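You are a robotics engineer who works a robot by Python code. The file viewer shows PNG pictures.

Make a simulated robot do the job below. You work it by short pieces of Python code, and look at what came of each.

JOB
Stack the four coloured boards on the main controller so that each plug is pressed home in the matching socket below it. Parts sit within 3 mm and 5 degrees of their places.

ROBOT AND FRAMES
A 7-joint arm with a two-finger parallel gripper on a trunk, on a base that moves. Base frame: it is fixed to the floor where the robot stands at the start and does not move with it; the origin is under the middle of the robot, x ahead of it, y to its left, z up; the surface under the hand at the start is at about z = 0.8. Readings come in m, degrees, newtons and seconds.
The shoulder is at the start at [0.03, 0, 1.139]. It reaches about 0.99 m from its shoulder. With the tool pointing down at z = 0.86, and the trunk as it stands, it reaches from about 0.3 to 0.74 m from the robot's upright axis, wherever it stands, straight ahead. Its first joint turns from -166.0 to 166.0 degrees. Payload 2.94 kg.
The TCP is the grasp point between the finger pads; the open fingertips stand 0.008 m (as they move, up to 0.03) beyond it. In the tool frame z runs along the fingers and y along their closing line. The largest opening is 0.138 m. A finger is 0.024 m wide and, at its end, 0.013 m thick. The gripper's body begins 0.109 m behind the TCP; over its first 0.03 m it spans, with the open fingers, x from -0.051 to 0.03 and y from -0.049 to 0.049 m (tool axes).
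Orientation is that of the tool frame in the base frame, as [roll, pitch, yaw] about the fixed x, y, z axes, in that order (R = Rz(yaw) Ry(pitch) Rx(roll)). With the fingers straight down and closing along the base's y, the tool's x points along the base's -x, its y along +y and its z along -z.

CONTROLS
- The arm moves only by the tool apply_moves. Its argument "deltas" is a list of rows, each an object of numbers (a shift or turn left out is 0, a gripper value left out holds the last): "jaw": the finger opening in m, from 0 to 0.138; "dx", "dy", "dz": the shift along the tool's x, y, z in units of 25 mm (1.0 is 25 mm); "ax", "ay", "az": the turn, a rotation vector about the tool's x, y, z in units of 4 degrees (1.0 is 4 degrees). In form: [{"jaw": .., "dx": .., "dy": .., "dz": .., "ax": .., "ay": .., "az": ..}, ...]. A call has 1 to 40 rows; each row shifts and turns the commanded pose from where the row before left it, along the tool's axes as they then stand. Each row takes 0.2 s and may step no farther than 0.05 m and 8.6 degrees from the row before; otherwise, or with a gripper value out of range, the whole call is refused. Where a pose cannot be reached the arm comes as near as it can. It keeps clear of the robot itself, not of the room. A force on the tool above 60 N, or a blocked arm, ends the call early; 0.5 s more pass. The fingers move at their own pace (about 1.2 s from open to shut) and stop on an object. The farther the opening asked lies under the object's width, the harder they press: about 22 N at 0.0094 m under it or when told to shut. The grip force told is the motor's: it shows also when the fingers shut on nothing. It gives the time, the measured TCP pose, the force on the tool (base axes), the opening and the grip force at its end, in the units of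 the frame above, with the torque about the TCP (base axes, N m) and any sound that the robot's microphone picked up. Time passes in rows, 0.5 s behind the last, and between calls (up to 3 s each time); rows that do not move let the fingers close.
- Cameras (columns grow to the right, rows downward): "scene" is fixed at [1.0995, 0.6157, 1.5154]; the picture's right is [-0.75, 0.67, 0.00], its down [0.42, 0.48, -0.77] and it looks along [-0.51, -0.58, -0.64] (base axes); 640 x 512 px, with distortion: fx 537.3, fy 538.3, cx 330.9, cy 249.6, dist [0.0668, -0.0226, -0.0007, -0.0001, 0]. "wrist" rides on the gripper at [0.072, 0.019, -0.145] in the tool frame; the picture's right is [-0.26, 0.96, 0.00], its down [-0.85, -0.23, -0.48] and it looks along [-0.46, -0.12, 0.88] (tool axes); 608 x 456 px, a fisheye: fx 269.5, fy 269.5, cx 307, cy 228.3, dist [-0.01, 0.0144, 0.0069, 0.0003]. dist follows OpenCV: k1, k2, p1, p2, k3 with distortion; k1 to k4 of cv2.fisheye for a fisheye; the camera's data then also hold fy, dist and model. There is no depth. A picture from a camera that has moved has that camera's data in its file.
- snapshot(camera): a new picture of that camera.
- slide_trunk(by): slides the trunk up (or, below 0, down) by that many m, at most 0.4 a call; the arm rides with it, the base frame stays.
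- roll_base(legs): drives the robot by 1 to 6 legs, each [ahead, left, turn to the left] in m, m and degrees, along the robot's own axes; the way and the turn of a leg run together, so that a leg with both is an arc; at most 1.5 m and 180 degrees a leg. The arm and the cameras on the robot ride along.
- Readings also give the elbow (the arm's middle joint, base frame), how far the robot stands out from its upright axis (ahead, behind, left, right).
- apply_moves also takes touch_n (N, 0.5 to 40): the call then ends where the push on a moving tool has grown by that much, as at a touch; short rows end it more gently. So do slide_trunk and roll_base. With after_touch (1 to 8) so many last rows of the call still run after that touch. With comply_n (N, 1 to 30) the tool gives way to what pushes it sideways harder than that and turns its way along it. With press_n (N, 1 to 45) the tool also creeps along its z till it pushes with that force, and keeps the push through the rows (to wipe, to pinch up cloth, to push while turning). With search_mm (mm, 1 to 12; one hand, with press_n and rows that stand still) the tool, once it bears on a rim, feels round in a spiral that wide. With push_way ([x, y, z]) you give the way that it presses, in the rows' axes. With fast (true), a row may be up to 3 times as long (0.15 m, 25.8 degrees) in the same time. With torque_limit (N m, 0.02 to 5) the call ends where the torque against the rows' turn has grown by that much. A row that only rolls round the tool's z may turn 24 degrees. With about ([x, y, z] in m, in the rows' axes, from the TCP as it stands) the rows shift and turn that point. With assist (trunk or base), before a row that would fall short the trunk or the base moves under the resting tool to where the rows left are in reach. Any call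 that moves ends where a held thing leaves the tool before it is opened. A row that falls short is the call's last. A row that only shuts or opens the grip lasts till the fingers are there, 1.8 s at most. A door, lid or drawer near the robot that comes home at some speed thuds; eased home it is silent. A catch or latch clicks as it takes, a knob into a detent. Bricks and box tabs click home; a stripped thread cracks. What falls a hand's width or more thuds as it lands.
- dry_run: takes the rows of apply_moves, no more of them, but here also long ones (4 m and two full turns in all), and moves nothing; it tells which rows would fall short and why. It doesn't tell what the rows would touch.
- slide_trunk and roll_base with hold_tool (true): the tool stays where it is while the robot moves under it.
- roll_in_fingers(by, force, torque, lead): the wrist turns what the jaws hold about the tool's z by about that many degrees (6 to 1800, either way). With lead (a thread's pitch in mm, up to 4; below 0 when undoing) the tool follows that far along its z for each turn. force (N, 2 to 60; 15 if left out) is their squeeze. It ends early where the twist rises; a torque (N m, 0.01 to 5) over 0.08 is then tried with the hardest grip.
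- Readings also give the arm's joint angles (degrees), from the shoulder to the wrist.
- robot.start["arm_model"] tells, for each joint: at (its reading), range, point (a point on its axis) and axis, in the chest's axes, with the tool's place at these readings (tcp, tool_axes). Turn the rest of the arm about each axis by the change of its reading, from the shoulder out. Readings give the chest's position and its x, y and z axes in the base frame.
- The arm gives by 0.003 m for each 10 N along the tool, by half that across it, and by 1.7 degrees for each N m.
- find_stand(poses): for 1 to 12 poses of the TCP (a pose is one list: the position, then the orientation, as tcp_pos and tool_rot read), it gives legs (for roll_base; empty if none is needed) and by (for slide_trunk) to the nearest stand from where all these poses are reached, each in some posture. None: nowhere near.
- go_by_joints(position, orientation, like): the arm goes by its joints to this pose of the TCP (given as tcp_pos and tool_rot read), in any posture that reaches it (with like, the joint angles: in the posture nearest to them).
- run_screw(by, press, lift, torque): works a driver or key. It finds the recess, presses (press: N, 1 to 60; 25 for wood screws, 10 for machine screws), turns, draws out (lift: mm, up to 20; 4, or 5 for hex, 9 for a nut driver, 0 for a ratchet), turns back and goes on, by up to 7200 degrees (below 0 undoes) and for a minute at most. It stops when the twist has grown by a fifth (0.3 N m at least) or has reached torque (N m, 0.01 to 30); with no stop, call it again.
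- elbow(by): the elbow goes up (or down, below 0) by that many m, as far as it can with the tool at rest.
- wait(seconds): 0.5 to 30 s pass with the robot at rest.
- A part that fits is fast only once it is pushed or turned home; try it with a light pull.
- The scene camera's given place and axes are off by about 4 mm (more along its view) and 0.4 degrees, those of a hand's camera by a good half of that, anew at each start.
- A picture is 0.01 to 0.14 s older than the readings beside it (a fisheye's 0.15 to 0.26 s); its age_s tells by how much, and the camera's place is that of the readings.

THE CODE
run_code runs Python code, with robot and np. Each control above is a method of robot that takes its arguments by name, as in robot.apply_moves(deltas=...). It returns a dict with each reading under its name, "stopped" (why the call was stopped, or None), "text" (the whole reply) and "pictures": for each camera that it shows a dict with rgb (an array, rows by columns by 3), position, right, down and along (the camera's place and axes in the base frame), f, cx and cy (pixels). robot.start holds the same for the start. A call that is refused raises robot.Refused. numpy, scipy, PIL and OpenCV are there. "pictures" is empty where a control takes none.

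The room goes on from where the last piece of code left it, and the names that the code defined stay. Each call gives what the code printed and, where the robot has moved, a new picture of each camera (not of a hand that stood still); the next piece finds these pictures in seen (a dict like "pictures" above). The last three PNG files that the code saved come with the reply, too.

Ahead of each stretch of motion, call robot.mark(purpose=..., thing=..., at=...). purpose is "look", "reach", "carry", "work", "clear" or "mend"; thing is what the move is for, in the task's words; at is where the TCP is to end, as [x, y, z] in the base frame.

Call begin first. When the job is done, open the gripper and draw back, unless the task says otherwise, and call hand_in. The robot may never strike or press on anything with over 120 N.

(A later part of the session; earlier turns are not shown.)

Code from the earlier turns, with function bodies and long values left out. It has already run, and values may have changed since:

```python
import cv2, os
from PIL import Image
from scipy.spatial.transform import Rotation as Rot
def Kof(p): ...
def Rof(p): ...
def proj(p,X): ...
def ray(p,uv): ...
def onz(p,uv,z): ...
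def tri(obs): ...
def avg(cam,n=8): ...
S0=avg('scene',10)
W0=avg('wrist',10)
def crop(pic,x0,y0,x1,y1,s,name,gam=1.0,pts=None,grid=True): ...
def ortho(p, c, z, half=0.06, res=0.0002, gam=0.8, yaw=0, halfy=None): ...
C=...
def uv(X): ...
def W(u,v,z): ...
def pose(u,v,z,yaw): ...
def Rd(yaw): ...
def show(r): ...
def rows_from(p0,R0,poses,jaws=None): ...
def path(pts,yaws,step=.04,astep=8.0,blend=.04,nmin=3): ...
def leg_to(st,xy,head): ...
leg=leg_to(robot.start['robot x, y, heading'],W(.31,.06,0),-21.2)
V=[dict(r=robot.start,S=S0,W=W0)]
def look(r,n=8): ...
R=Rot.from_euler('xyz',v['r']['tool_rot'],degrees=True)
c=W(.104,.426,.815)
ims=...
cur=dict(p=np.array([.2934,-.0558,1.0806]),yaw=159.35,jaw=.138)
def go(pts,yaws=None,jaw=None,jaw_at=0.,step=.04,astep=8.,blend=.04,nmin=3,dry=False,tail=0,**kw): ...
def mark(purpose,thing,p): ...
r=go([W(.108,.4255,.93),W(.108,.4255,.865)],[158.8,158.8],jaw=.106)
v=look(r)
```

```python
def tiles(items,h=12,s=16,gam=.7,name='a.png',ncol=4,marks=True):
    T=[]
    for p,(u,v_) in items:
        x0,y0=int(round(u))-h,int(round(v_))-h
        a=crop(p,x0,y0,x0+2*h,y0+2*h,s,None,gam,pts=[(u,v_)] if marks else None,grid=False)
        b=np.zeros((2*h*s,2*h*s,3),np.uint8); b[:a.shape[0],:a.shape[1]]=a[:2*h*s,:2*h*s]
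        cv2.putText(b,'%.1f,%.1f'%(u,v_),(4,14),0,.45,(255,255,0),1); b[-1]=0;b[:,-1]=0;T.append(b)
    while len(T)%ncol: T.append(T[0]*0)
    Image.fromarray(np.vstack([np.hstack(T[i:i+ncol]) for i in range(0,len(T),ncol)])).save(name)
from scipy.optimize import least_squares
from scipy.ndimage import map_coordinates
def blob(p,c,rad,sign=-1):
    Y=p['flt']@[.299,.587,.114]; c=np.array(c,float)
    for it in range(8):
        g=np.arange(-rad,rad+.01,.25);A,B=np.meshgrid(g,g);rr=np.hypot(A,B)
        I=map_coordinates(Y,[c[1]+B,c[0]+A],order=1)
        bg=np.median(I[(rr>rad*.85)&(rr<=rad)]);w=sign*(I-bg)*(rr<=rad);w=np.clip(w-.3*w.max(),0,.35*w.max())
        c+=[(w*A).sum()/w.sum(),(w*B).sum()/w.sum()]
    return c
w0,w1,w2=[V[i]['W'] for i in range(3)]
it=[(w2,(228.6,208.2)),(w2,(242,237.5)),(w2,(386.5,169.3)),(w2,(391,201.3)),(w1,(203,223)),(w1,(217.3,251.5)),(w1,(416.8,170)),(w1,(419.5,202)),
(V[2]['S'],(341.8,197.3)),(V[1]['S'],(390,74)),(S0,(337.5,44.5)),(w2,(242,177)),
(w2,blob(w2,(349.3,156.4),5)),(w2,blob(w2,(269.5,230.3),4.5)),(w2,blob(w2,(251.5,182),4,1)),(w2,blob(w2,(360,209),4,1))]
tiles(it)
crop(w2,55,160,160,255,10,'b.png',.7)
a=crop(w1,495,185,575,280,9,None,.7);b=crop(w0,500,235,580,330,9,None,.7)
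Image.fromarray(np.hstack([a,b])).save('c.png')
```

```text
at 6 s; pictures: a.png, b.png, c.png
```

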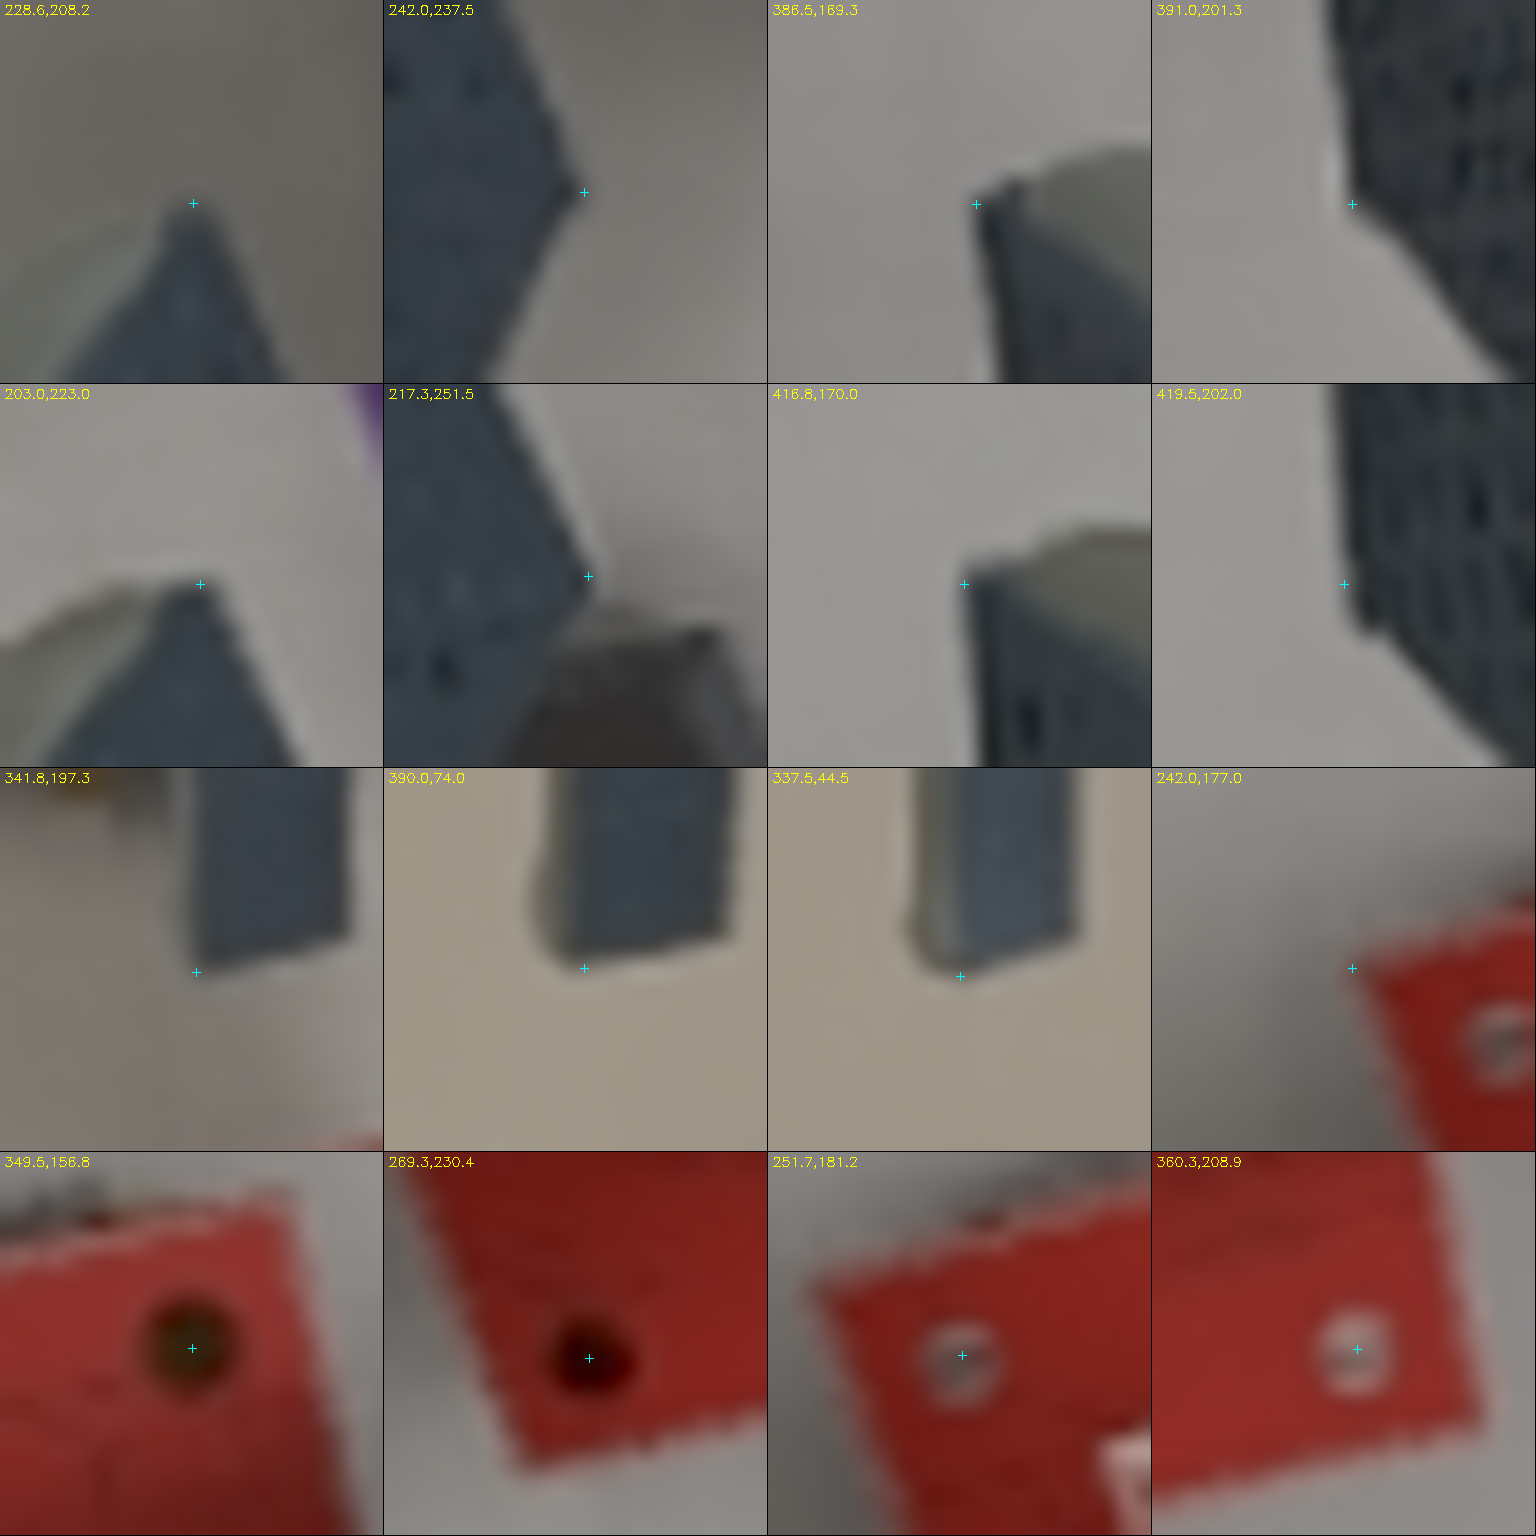

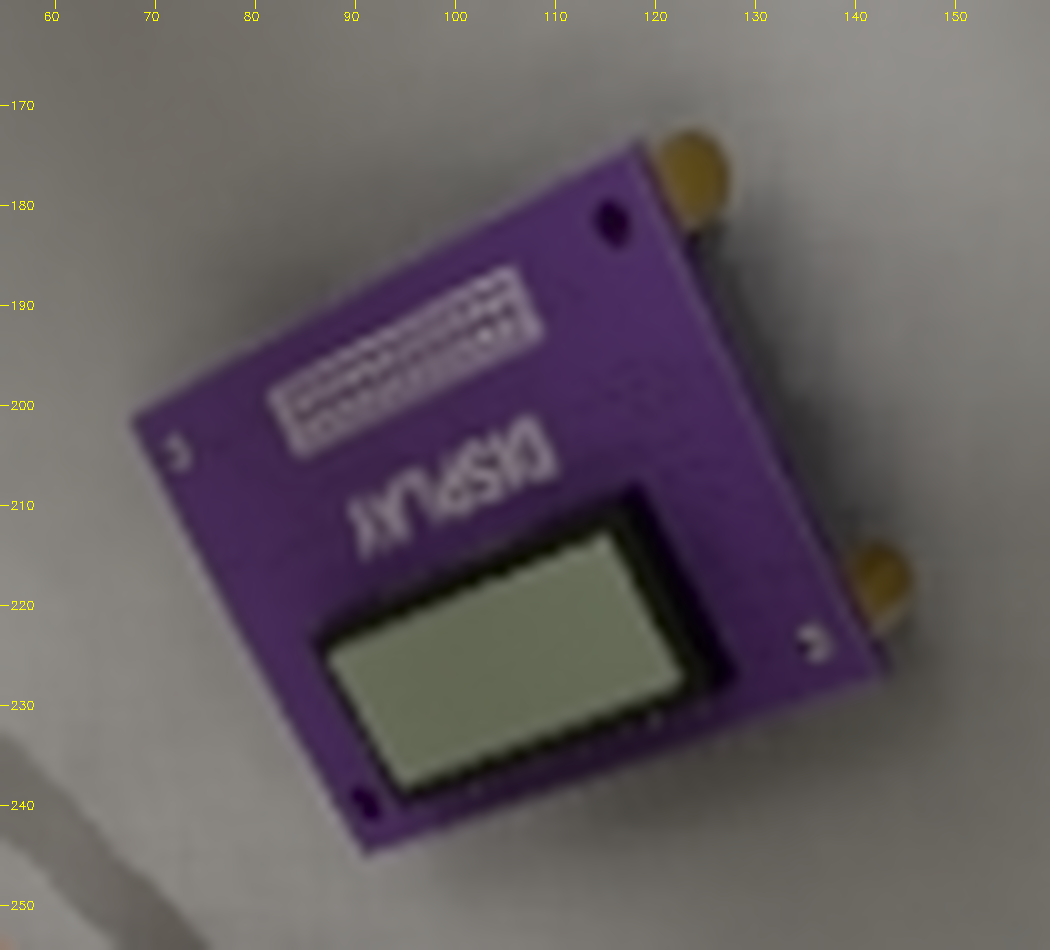

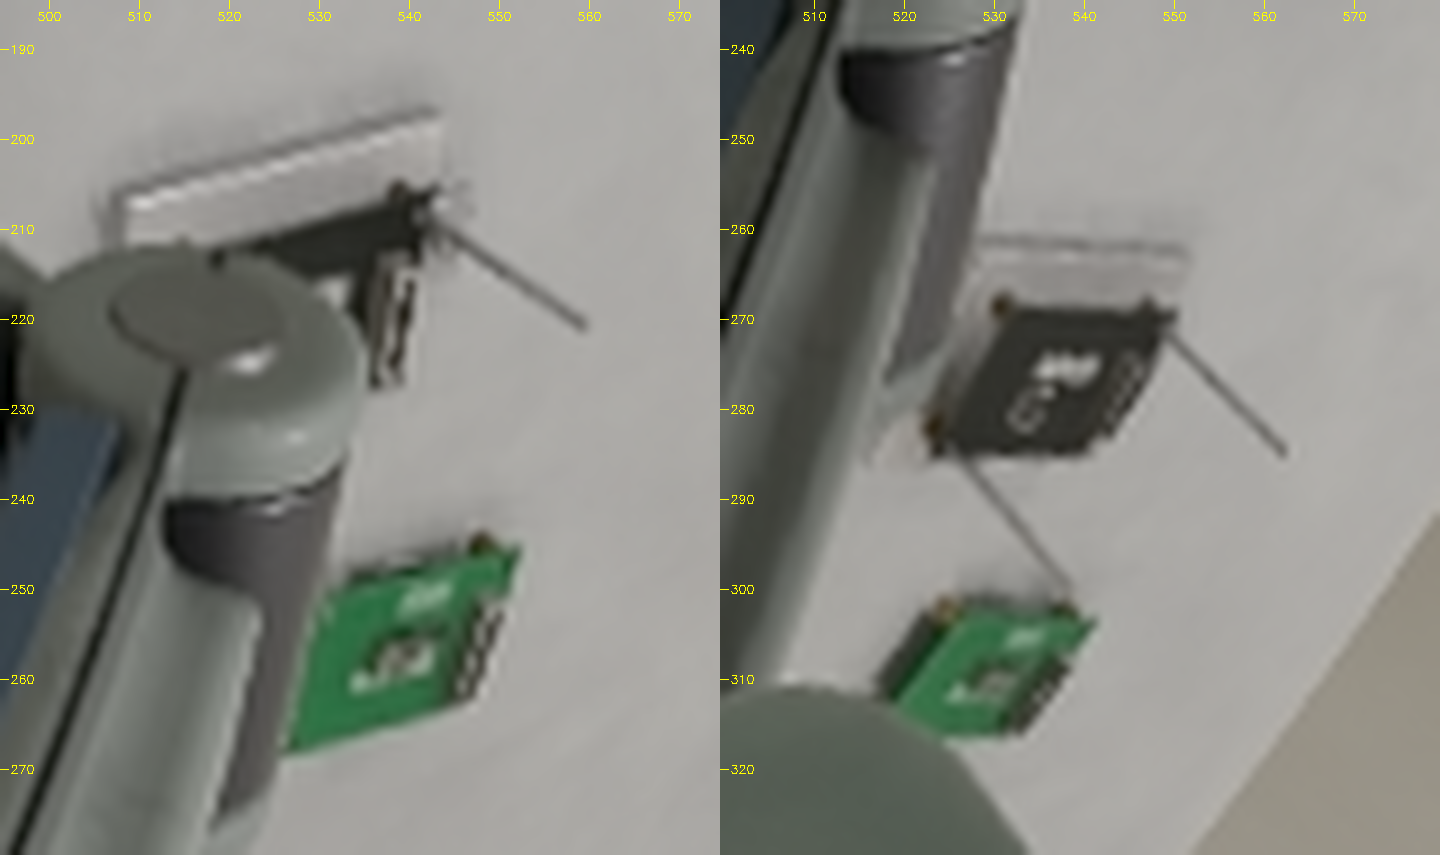

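```python
PAR={};PRI={}
def par(n,val,sig=None):
    PAR[n]=np.atleast_1d(np.array(val,float)).copy()
    PRI[n]=(PAR[n].copy(),np.ones(len(PAR[n]))*(np.array(sig,float) if sig is not None else 50.))
par('sc',np.zeros(6),[4,4,7,.4,.4,.4]); par('wc',np.zeros(6),[2.3,2.3,3.5,.25,.25,.25])
par('dim',[43,27.5,38,22],3); par('zb',815,5); par('zm',822,5); par('zr',886,8)
par('red',[108,425,0]);par('purple',[-94,385,0]);par('blue',[-292,784,0]);par('green',[561,665,-5]);par('main',[485,534.5,0])
par('fw',11.5,1); par('f138',[72,8],[5,1]); par('f106',[56,20],5)
Rw=np.array([[-.262,.9651,0],[-.8488,-.2304,-.4758],[-.4592,-.1247,.8796]]);u_,_,vt=np.linalg.svd(Rw);Rw=u_@vt
pw=np.array([.072,.0194,-.145])
def addview(i,sig=.6): par('t%d'%i,np.zeros(6),[sig]*3+[.08]*3)
def tool(i,Q=None):
    Q=Q or PAR; d=Q['t%d'%i]; r=V[i]['r']
    return np.array(r['tcp_pos'])+d[:3]/1e3,Rot.from_rotvec(np.radians(d[3:]))*Rot.from_euler('xyz',r['tool_rot'],degrees=True)
def mk(base,pos,R):
    q={k:base[k] for k in('f','fy','cx','cy','dist','model','flt','rgb')}; q.update(position=pos,right=R[0],down=R[1],along=R[2]); return q
def camW_tool(i,Q=None):
    Q=Q or PAR; d=Q['wc']; return mk(V[i]['W'],pw+d[:3]@Rw/1e3,Rot.from_rotvec(np.radians(d[3:])).as_matrix()@Rw)
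def cam(c,i,Q=None):
    Q=Q or PAR
    if c=='S':
        d=Q['sc'];R=Rof(S0); return mk(V[i]['S'],S0['position']+d[:3]@R/1e3,Rot.from_rotvec(np.radians(d[3:])).as_matrix()@R)
    p,R=tool(i,Q);q=camW_tool(i,Q)
    return mk(q,p+R.apply(q['position']),R.apply(np.array([q['right'],q['down'],q['along']])))
def bpt(name,a,b,z,Q):
    u,v_,y=Q[name];c,s=np.cos(np.radians(y)),np.sin(np.radians(y))
    return W((u+a*c+b*s)/1e3,(v_-a*s+b*c)/1e3,z/1e3)
def point(k,i,Q=None):
    Q=Q or PAR; D=Q['dim']
    if k[0]=='c': return bpt(k[1],k[2]*D[0],k[3]*D[1],Q['zm' if k[1]=='main' else 'zb'][0],Q)
    if k[0]=='h': return bpt(k[1],k[2]*D[2],k[3]*D[3],Q['zm' if k[1]=='main' else 'zb'][0],Q)
    if k[0]=='rod': return bpt('main',k[1]*D[2],-k[1]*D[3],Q['zr'][0],Q)
    if k[0]=='f':
        p,R=tool(i,Q);f=Q[k[1]];return p+R.apply(np.array([k[2]*Q['fw'][0],k[3]*f[0],f[1]])/1e3)
    if k[0] in('hc','hh'):   # held board: tool x,y,z, rot; k[2] along tool y, k[3] along tool x
        p,R=tool(i,Q);g=Q[k[1]];L=D[:2] if k[0]=='hc' else D[2:]
        return p+R.apply((g[:3]+Rot.from_rotvec(np.radians(g[3:])).apply([k[3]*L[1],k[2]*L[0],0]))/1e3)
    if k[0]=='p': return W(*(Q[k[1]]/1e3))
    if k[0]=='tp':
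        p,R=tool(i,Q);return p+R.apply(Q[k[1]]/1e3)
OBS=[]
def ob(c,i,k,px,s=.4): OBS.append((c,i,k,np.array(px,float),s))
def solve(verbose=True,thr=2.):
    names=list(PAR);sz=np.cumsum([0]+[len(PAR[n]) for n in names])
    un=lambda x:{n:x[sz[j]:sz[j+1]] for j,n in enumerate(names)}
    G={}
    for o in OBS: G.setdefault((o[0],o[1]),[]).append(o)
    def f(x):
        Q=un(x);res=[]
        for (c,i),os_ in G.items():
            X=np.array([point(o[2],i,Q) for o in os_])
            res.append(((proj(cam(c,i,Q),X)-[o[3] for o in os_])/np.array([o[4] for o in os_])[:,None]).ravel())
        return np.concatenate(res+[(Q[n]-PRI[n][0])/PRI[n][1] for n in names])
    s=least_squares(f,np.concatenate([PAR[n] for n in names]),loss='soft_l1',f_scale=2.,x_scale='jac',max_nfev=15,ftol=1e-5)
    PAR.update({k:x.copy() for k,x in un(s.x).items()});sd=un(np.sqrt(np.diag(np.linalg.inv(s.jac.T@s.jac))))
    if verbose:
        for n in names:
            if verbose is True or n in verbose: print(n,PAR[n].round(2),'+-',sd[n].round(2))
        for c,i,k,px,sg in OBS:
            e=proj(cam(c,i),point(k,i))[0]-px
            if np.abs(e).max()>thr*sg: print('res',c,i,k,e.round(2))
    print('cost',2*s.cost,len(OBS)*2)
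for i in range(3): addview(i)
for k,px in {(-1,-1):(341.5,161.0),(1,-1):(354.9,178.8),(1,1):(333.0,183.0),(-1,1):(321.0,165.0)}.items(): ob('S',0,('c','purple')+k,px)
for k,px in {(-1,-1):(315.8,173.8),(1,-1):(368.4,180.8),(1,1):(362.2,211.3),(-1,1):(311.3,205.9)}.items(): ob('W',0,('c','purple')+k,px)
for k,px in {(-1,-1):(67.6,201.2),(1,-1):(118.3,173.7),(1,1):(142.7,227.1),(-1,1):(90.8,245)}.items(): ob('W',2,('c','purple')+k,px)
for k,px in {(-1,-1):(357.3,207),(1,-1):(373,229.6),(1,1):(348.3,235.6),(-1,1):(334.2,212.0)}.items(): ob('S',0,('c','red')+k,px)
for k,px in {(-1,-1):(242,177),(1,-1):(355.6,147.4),(1,1):(368.5,213.7),(-1,1):(264.8,237.9)}.items(): ob('W',2,('c','red')+k,px)
for k,px in {(-1,1):(148.2,156.4),(1,1):(152.0,174.0),(-1,-1):(170.3,152.6)}.items(): ob('S',0,('c','blue')+k,px)
for k,px in {(-1,1):(218,341.6),(1,1):(251.3,346.2),(-1,-1):(215.5,328.3)}.items(): ob('W',0,('c','blue')+k,px)
for k,px in {(-1,-1):(384.7,340.2),(1,-1):(408,380),(1,1):(375.7,390),(-1,1):(354.3,349)}.items(): ob('S',0,('c','main')+k,px)
for k,px in {(-1,-1):(330.6,402.8),(1,-1):(347.2,456.3),(1,1):(308.3,466.3),(-1,1):(294.6,411.8)}.items(): ob('S',0,('c','green')+k,px)
def hb(c,i,name,k,px,rad,s=.2):
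    p=V[i][c]; b=blob(p,px,rad,-1 if k[0]*k[1]<0 else 1); ob(c,i,('h',name)+k,b,s); return b
hb('S',0,'green',(-1,1),(299,413.8),3);hb('S',0,'green',(1,-1),(342,453.3),3)
hb('W',2,'red',(1,-1),(349.4,156.7),5);hb('W',2,'red',(-1,1),(269.3,230.4),4.5)
ob('W',2,('h','red',-1,-1),(251.6,181.8),.3);ob('W',2,('h','red',1,1),(360.2,209),.3)
hb('W',1,'red',(1,-1),(378,194.3),2.6);hb('W',1,'red',(-1,1),(338.8,226.9),2.4)
hb('W',0,'red',(-1,1),(418.2,235.3),2,.3)
hb('W',0,'purple',(1,-1),(364.8,183.5),2.6);hb('W',0,'purple',(-1,1),(315,203.4),2.4)
hb('W',2,'purple',(1,-1),(115.6,181.7),3.5);hb('W',2,'purple',(-1,1),(91,239.7),2.6,.3)
ob('S',0,('rod',1),(406.7,353.2));ob('S',0,('rod',-1),(359.6,322.8))
ob('W',0,('rod',1),(562.2,284.8),.6);ob('W',0,('rod',-1),(538.6,299.8),.8);ob('W',1,('rod',1),(559.5,220.8),.6)
ob('W',0,('c','main',1,-1),(550.4,269.3),.6);ob('W',0,('c','main',-1,1),(522.5,285.3),.6);ob('W',1,('c','main',1,-1),(543.6,205.6),.6)
ob('W',1,('c','green',1,-1),(552.5,245.3),.6);ob('W',0,('c','green',1,-1),(541.6,303.3),.6)
ob('W',2,('f','f106',1,-1),(228.8,207.7));ob('W',2,('f','f106',-1,-1),(242,237.5));ob('W',2,('f','f106',1,1),(386.5,169.1));ob('W',2,('f','f106',-1,1),(391.1,201.6))
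ob('W',1,('f','f138',1,-1),(203.6,222.2));ob('W',1,('f','f138',-1,-1),(217.8,252.3));ob('W',1,('f','f138',1,1),(416.8,169));ob('W',1,('f','f138',-1,1),(420.2,205),.6)
ob('S',2,('f','f106',-1,-1),(341.8,197.4));ob('S',2,('f','f106',1,-1),(351.5,195.2))
ob('S',1,('f','f138',-1,-1),(389.6,74),.6);ob('S',1,('f','f138',1,-1),(399,72.2))
ob('S',0,('f','f138',-1,-1),(337.5,44.8),.6);ob('S',0,('f','f138',1,-1),(344.9,42.3))
solve()
p,R=tool(2);print(uv(p),R.as_euler('xyz',degrees=True))
```

```text
sc [ 0.34  0.74  1.7   0.17  0.22 -0.24] +- [2.24 2.51 3.17 0.12 0.1  0.09]
wc [-1.74  2.    3.89  0.2   0.07  0.09] +- [0.32 0.56 1.09 0.1  0.09 0.07]
dim [44.03 27.79 38.26 22.08] +- [0.16 0.13 0.13 0.1 ]
zb [812.85] +- [1.17]
zm [819.23] +- [1.49]
zr [881.87] +- [1.49]
red [105.43 430.39  -0.22] +- [0.52 0.56 0.14]
purple [-94.9  389.41  -0.26] +- [0.59 0.55 0.18]
blue [-290.63  788.27   -0.16] +- [1.29 1.41 0.6 ]
green [560.76 669.23  -5.31] +- [1.62 1.37 0.24]
main [483.92 538.74  -0.7 ] +- [1.46 1.1  0.37]
fw [12.08] +- [0.13]
f138 [69.9   7.57] +- [0.36 0.93]
f106 [53.91 20.79] +- [0.31 1.03]
t0 [ 0.19  0.07  0.25  0.01 -0.02  0.01] +- [0.5  0.52 0.51 0.07 0.07 0.06]
t1 [ 0.   -0.52  0.1  -0.03 -0.   -0.02] +- [0.47 0.5  0.5  0.07 0.07 0.07]
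t2 [-0.19  0.43 -0.24  0.03  0.01 -0.02] +- [0.49 0.51 0.53 0.07 0.08 0.07]
res W 2 ('c', 'purple', 1, -1) [-0.88  0.37]
res S 0 ('rod', -1) [0.08 1.14]
cost 67.87893707088742 142
[[0.1091 0.4252 0.8644]] [-179.9185    0.078   158.8777]
at 6 s; pictures: none, as the robot has not moved
```

```python
def sync(i=None):
    p,R=tool(len(V)-1 if i is None else i); y=R.as_euler('xyz',degrees=True)[2]
    cur['p']=p; cur['yaw']=y+360*round((cur['yaw']-y)/360)
sync()
gp=W(.1054,.4304,.8323)
for sg in (1,-1):
    y=158.6+sg*180
    pl=path([gp,W(.1054,.4304,.95),W(.484,.5387,.95),W(.484,.5387,.925)],[158.6,158.6+sg*10,y,y],.045,8.4)
    ps=[(gp,Rd(158.6))]+[(p,Rd(a)) for p,a in pl]+[(W(.484,.5387,.85),Rd(y)),(W(.484,.5387,.93),Rd(y)),(W(.561,.669,.93),Rd(y-5)),(W(.561,.669,.83),Rd(y-5))]
    print(sg,len(ps),robot.dry_run(deltas=rows_from(cur['p'],Rd(cur['yaw']),ps)))
```

```text
1 31 {'stopped': None, 'text': 'every row is in reach', 'every row is in reach': '', 'pictures': {}}
-1 31 {'stopped': None, 'text': 'would fall short: row 30, 31 (row 30: joint 7 at its end (1 is at the shoulder); short by 0.014 m and 1.0 degrees; another posture of the arm reaches the last pose; with assist the robot looks for a place from which the rows are in reach)', 'would fall short': 'row 30, 31 (row 30: joint 7 at its end (1 is at the shoulder); short by 0.014 m and 1.0 degrees; another posture of the arm reaches the last pose; with assist the robot looks for a place from which the rows are in reach)', 'pictures': {}}
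at 6 s; pictures: scene, wrist
```

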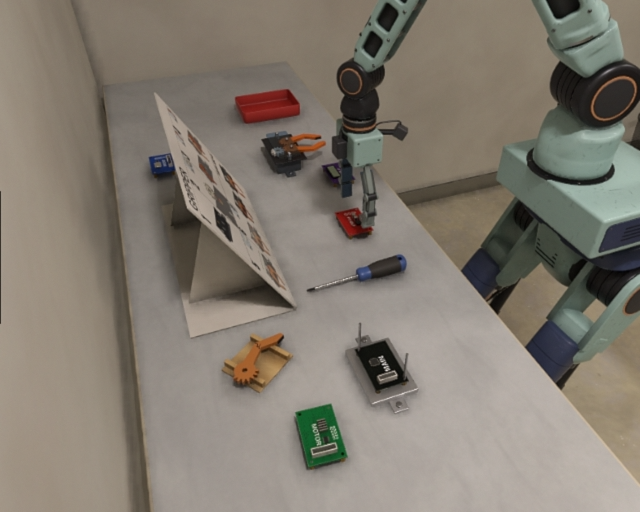

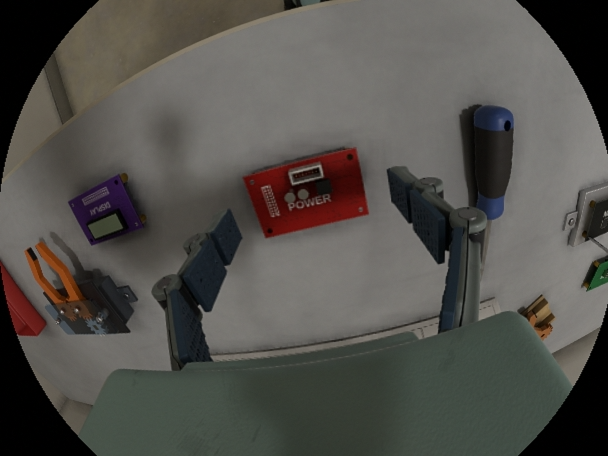

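```python
def grasp(gp,yaw,via=.015,jaw=.076):
    pl=path([cur['p'],gp+[0,0,via],gp],[cur['yaw'],yaw,yaw],.014,4,.012)
    rows=rows_from(cur['p'],Rd(cur['yaw']),[(p,Rd(y)) for p,y in pl])+[dict(jaw=jaw)]
    r=robot.apply_moves(deltas=rows); cur.update(p=gp.copy(),yaw=yaw,jaw=jaw); show(r); print('cmd',uv(gp),'meas',uv(np.array(r['tcp_pos']))); return r
mark('reach','red board',gp)
r=grasp(gp,158.6)
v=look(r)
crop(v['W'],180,130,460,310,5,'a.png',.8)
crop(v['S'],310,170,400,260,10,'b.png',.8)
```

```text
{'stopped': None, 'clock': 7.7, 'tcp_pos': [0.4373, -0.0577, 0.8316], 'tool_rot': [-179.9, 0.0, 158.5], 'contact_force': [-0.1, 0.5, 0.1], 'moment': [-0.02, 0.05, -0.01], 'finger_gap': 0.0881, 'grip_force': 22.3, 'joint angles': [13.8, 36.4, -20.3, 123.5, 29.3, 24.7, -56.5], 'elbow': [0.3862, 0.1078, 1.4085], "joints allow a turn about the tool's z of": [260.0, -200.0], 'trunk travel left (down, up)': [-0.359, 0.094], 'robot x, y, heading': [0.168, 0.26, -20.8], 'chest position': [0.1673, 0.2641, 1.1391]}
cmd [[0.1054 0.4304 0.8323]] meas [[0.1043 0.4286 0.8316]]
at 8 s; pictures: scene, wrist, a.png, b.png
```

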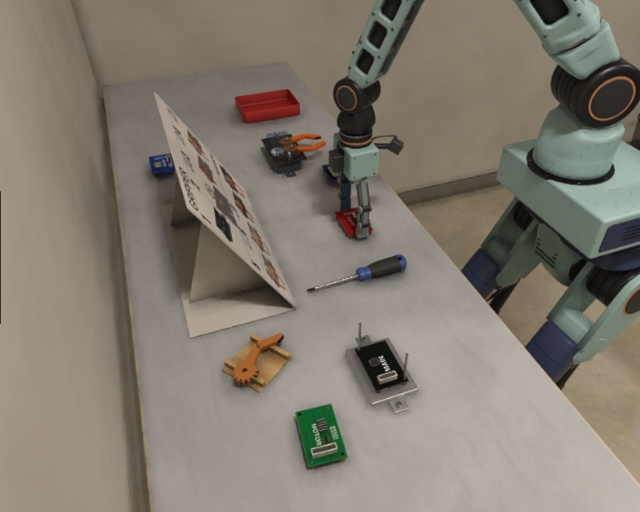

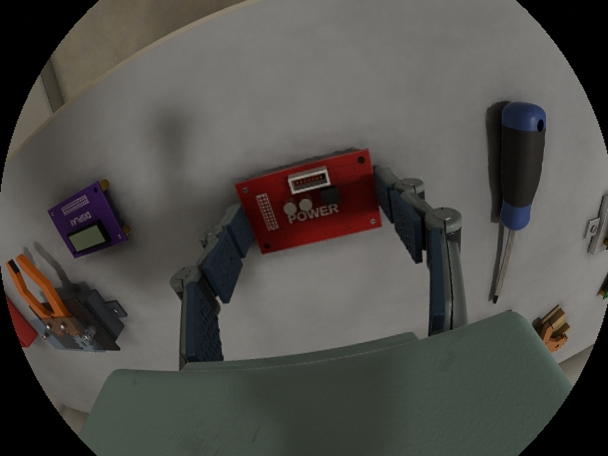

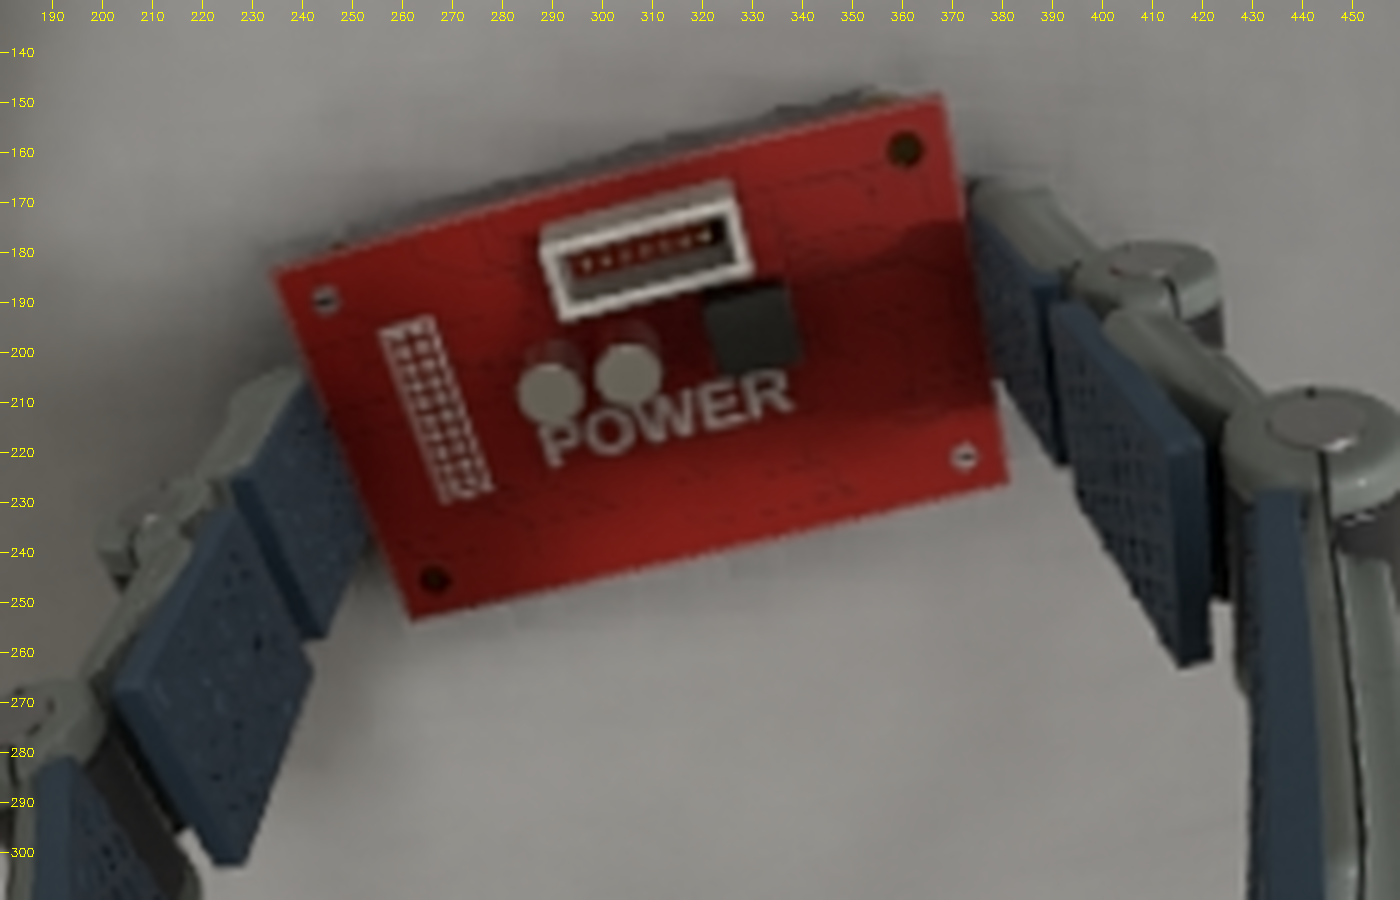

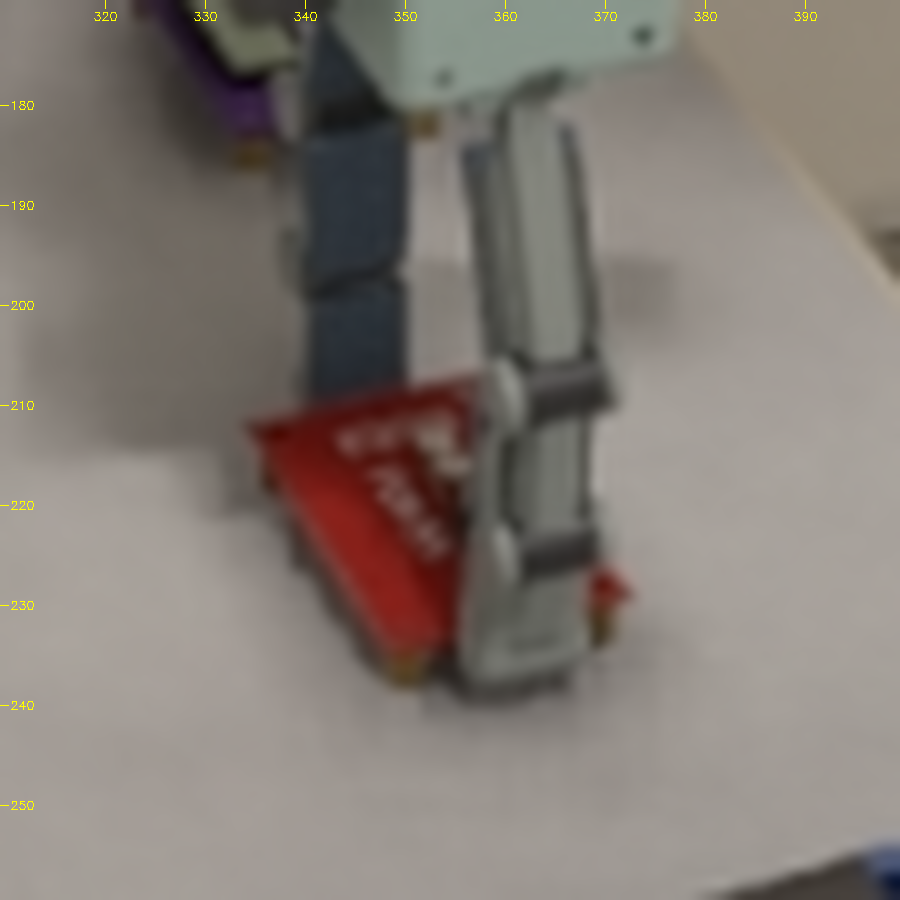

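```python
cur['p']=W(.1047,.4292,.8319);cur['yaw']=158.55
mark('carry','red board',W(.484,.5387,.852))
ym=158.8-.5+180
args=([W(.1047,.4292,.935),W(.465,.478,.94)],[158.55+14,ym])
pl=go(*args,step=.045,astep=8.4,blend=.08,dry=True)
r=go(*args,step=.045,astep=8.4,blend=.08)
v=look(r)
crop(v['W'],190,50,420,270,6,'a.png',.7)
crop(v['S'],330,260,470,420,8,'b.png',.8)
```

```text
25 every row is in reach
{'stopped': None, 'clock': 13.2, 'tcp_pos': [0.6136, 0.2598, 0.9403], 'tool_rot': [-180.0, -0.1, -21.7], 'contact_force': [-0.2, 0.1, -0.8], 'moment': [-0.03, 0.02, 0.01], 'finger_gap': 0.0881, 'grip_force': 21.5, 'joint angles': [-8.0, 23.0, 15.9, 118.0, -9.6, 40.1, -148.8], 'elbow': [0.3642, 0.2261, 1.4582], "joints allow a turn about the tool's z of": [360.0, -70.0], 'trunk travel left (down, up)': [-0.359, 0.094], 'robot x, y, heading': [0.168, 0.26, -20.8], 'chest position': [0.1674, 0.2641, 1.1393]}
rows 25 cmd [[0.465 0.478 0.94 ]] 338.2999999999999 meas [[0.4641 0.4781 0.9403]]
at 13 s; pictures: scene, wrist, a.png, b.png
```

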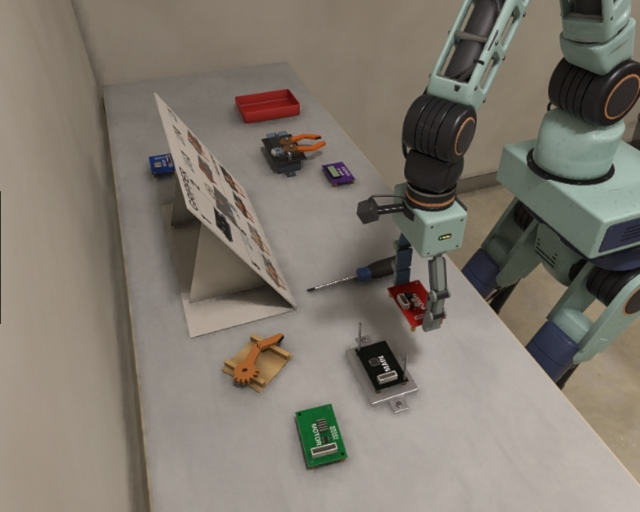

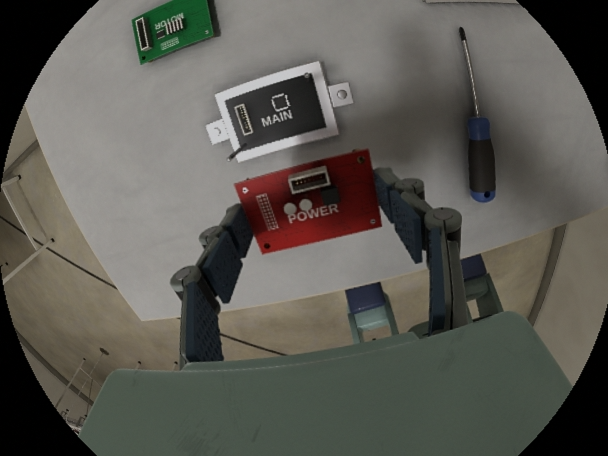

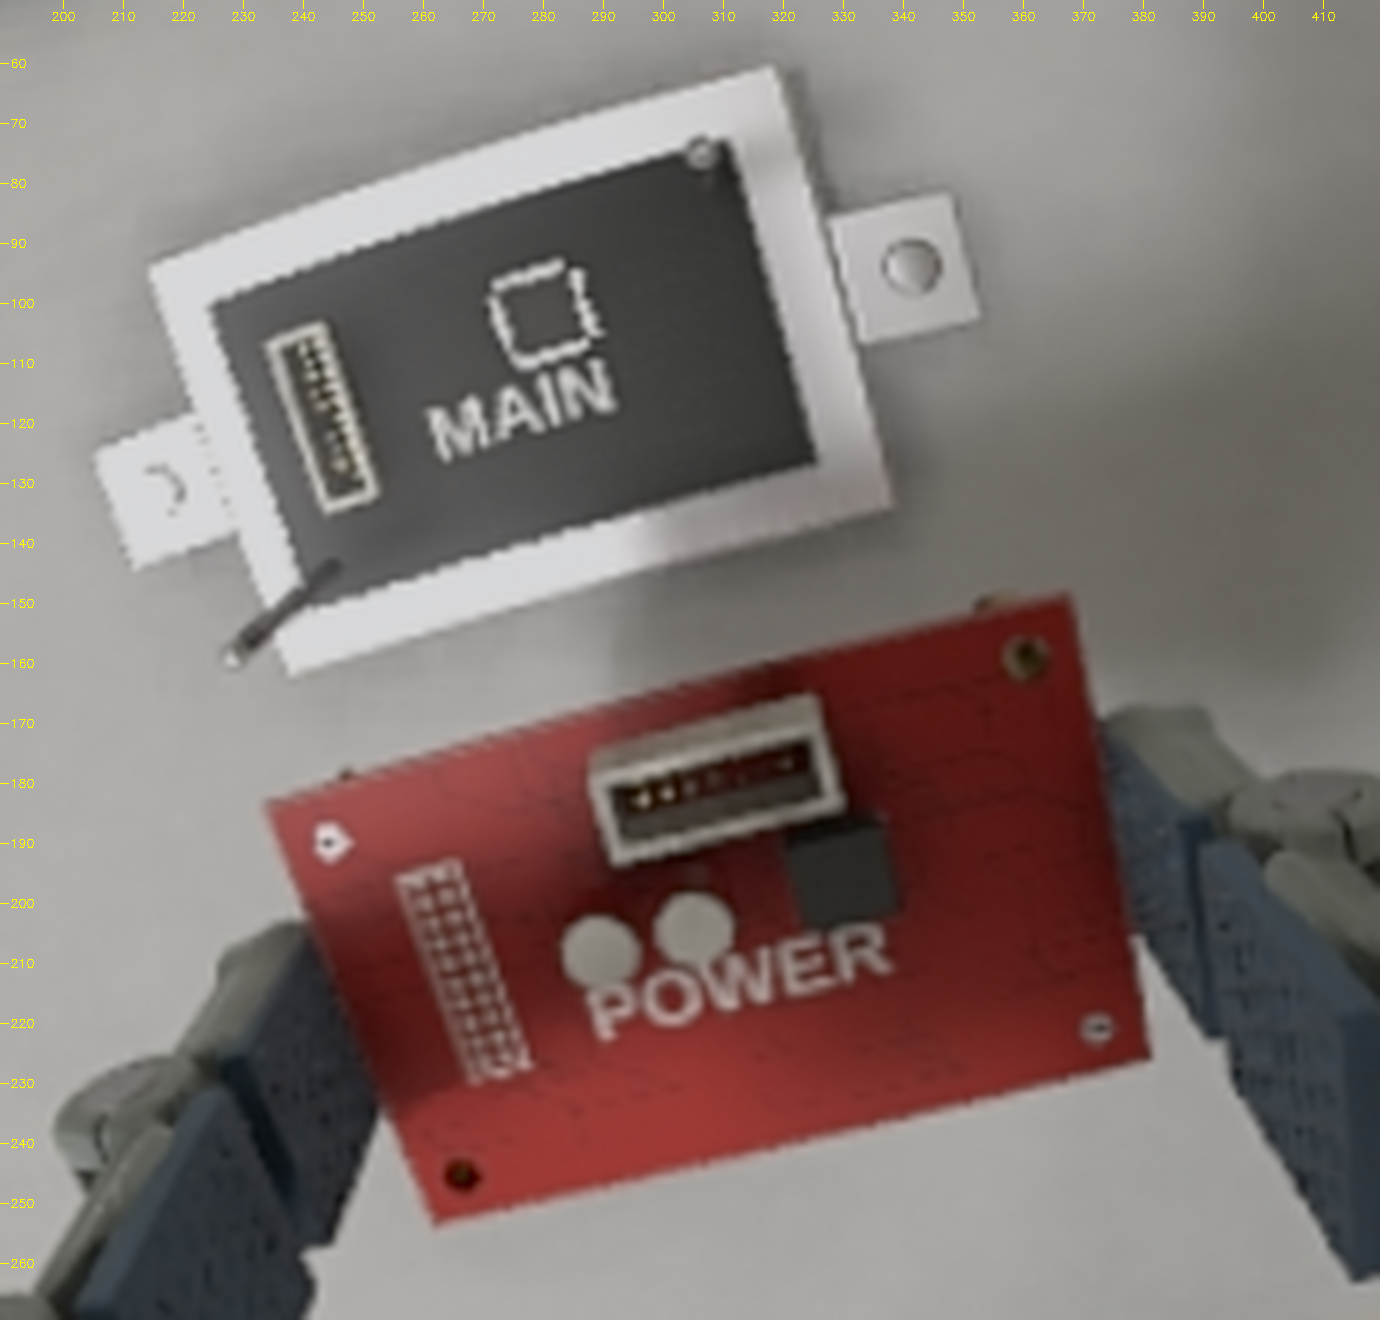

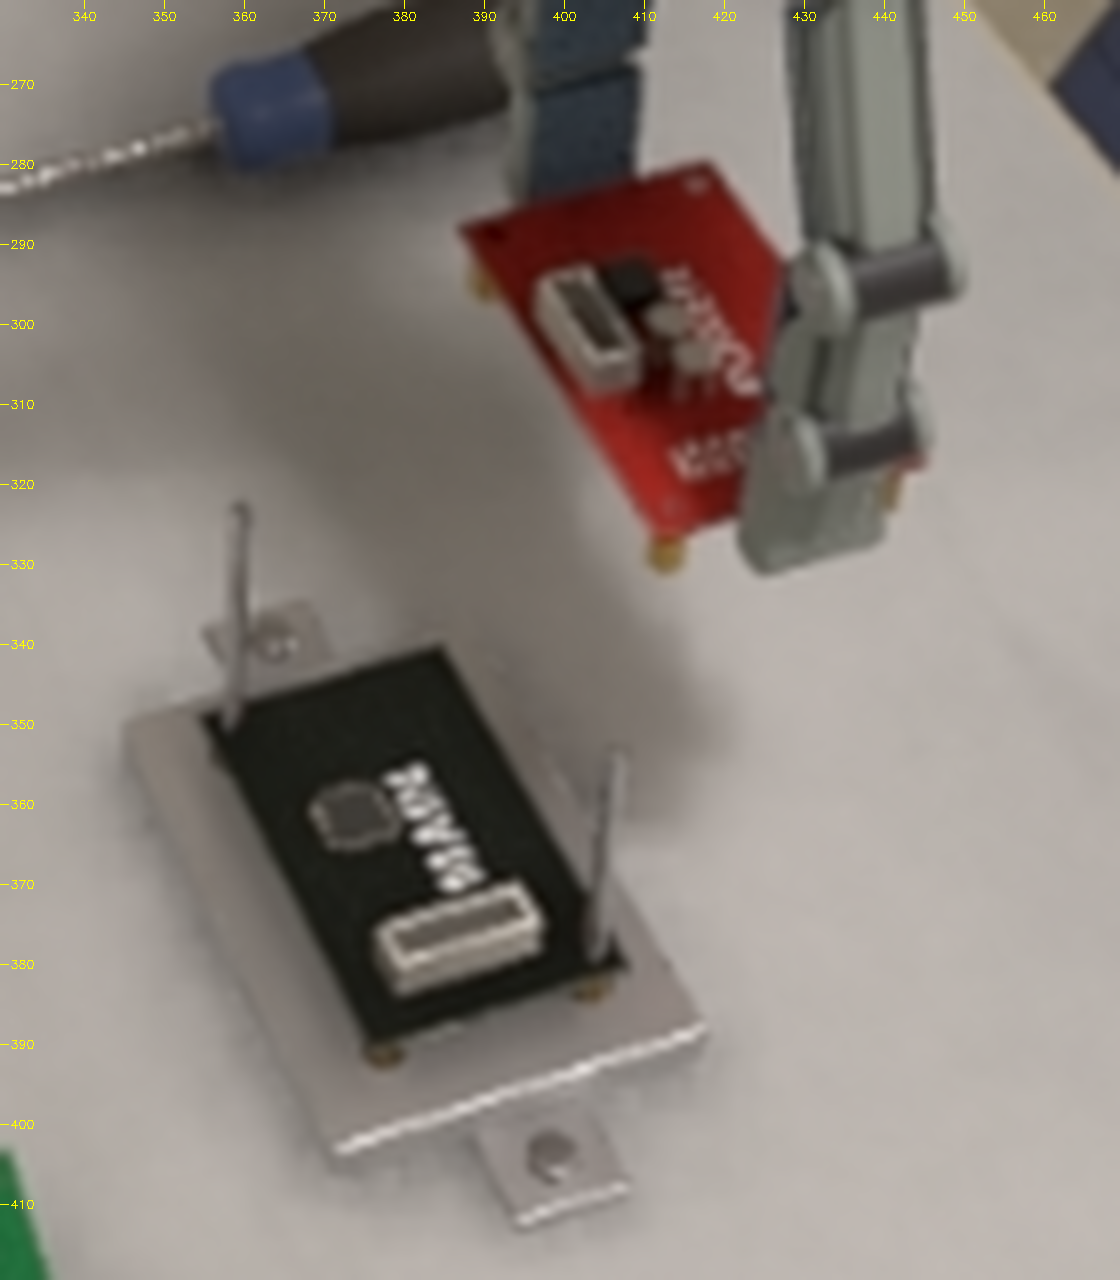

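```python
addview(3);addview(4)
par('gR',[-1,1,19,0,0,0],[5,5,5,.3,.3,1])
w3,w4,s4=V[3]['W'],V[4]['W'],V[4]['S']
it=[(w4,(306.5,75)),(w4,(228.3,159.2)),(w4,(224.3,100)),(w4,(311,72.3)),(w4,(326,126.7)),(w4,(241.3,151.6)),(s4,(359.6,323.2)),(s4,(406.7,354)),
(w3,blob(w3,(360.5,159.3),5.5)),(w3,blob(w3,(266.5,245.5),5)),(w3,(244.7,189.7)),(w3,(372.4,221)),
(w4,(360.4,159.2)),(w4,blob(w4,(266.5,245.5),5)),(w4,(244.6,189.8)),(w4,(372.3,220.9))]
tiles(it,h=9,s=20)
crop(w4,120,0,230,75,12,'b.png',.7)
crop(s4,380,272,452,338,16,'c.png',.7)
```

```text
at 13 s; pictures: a.png, b.png, c.png
```

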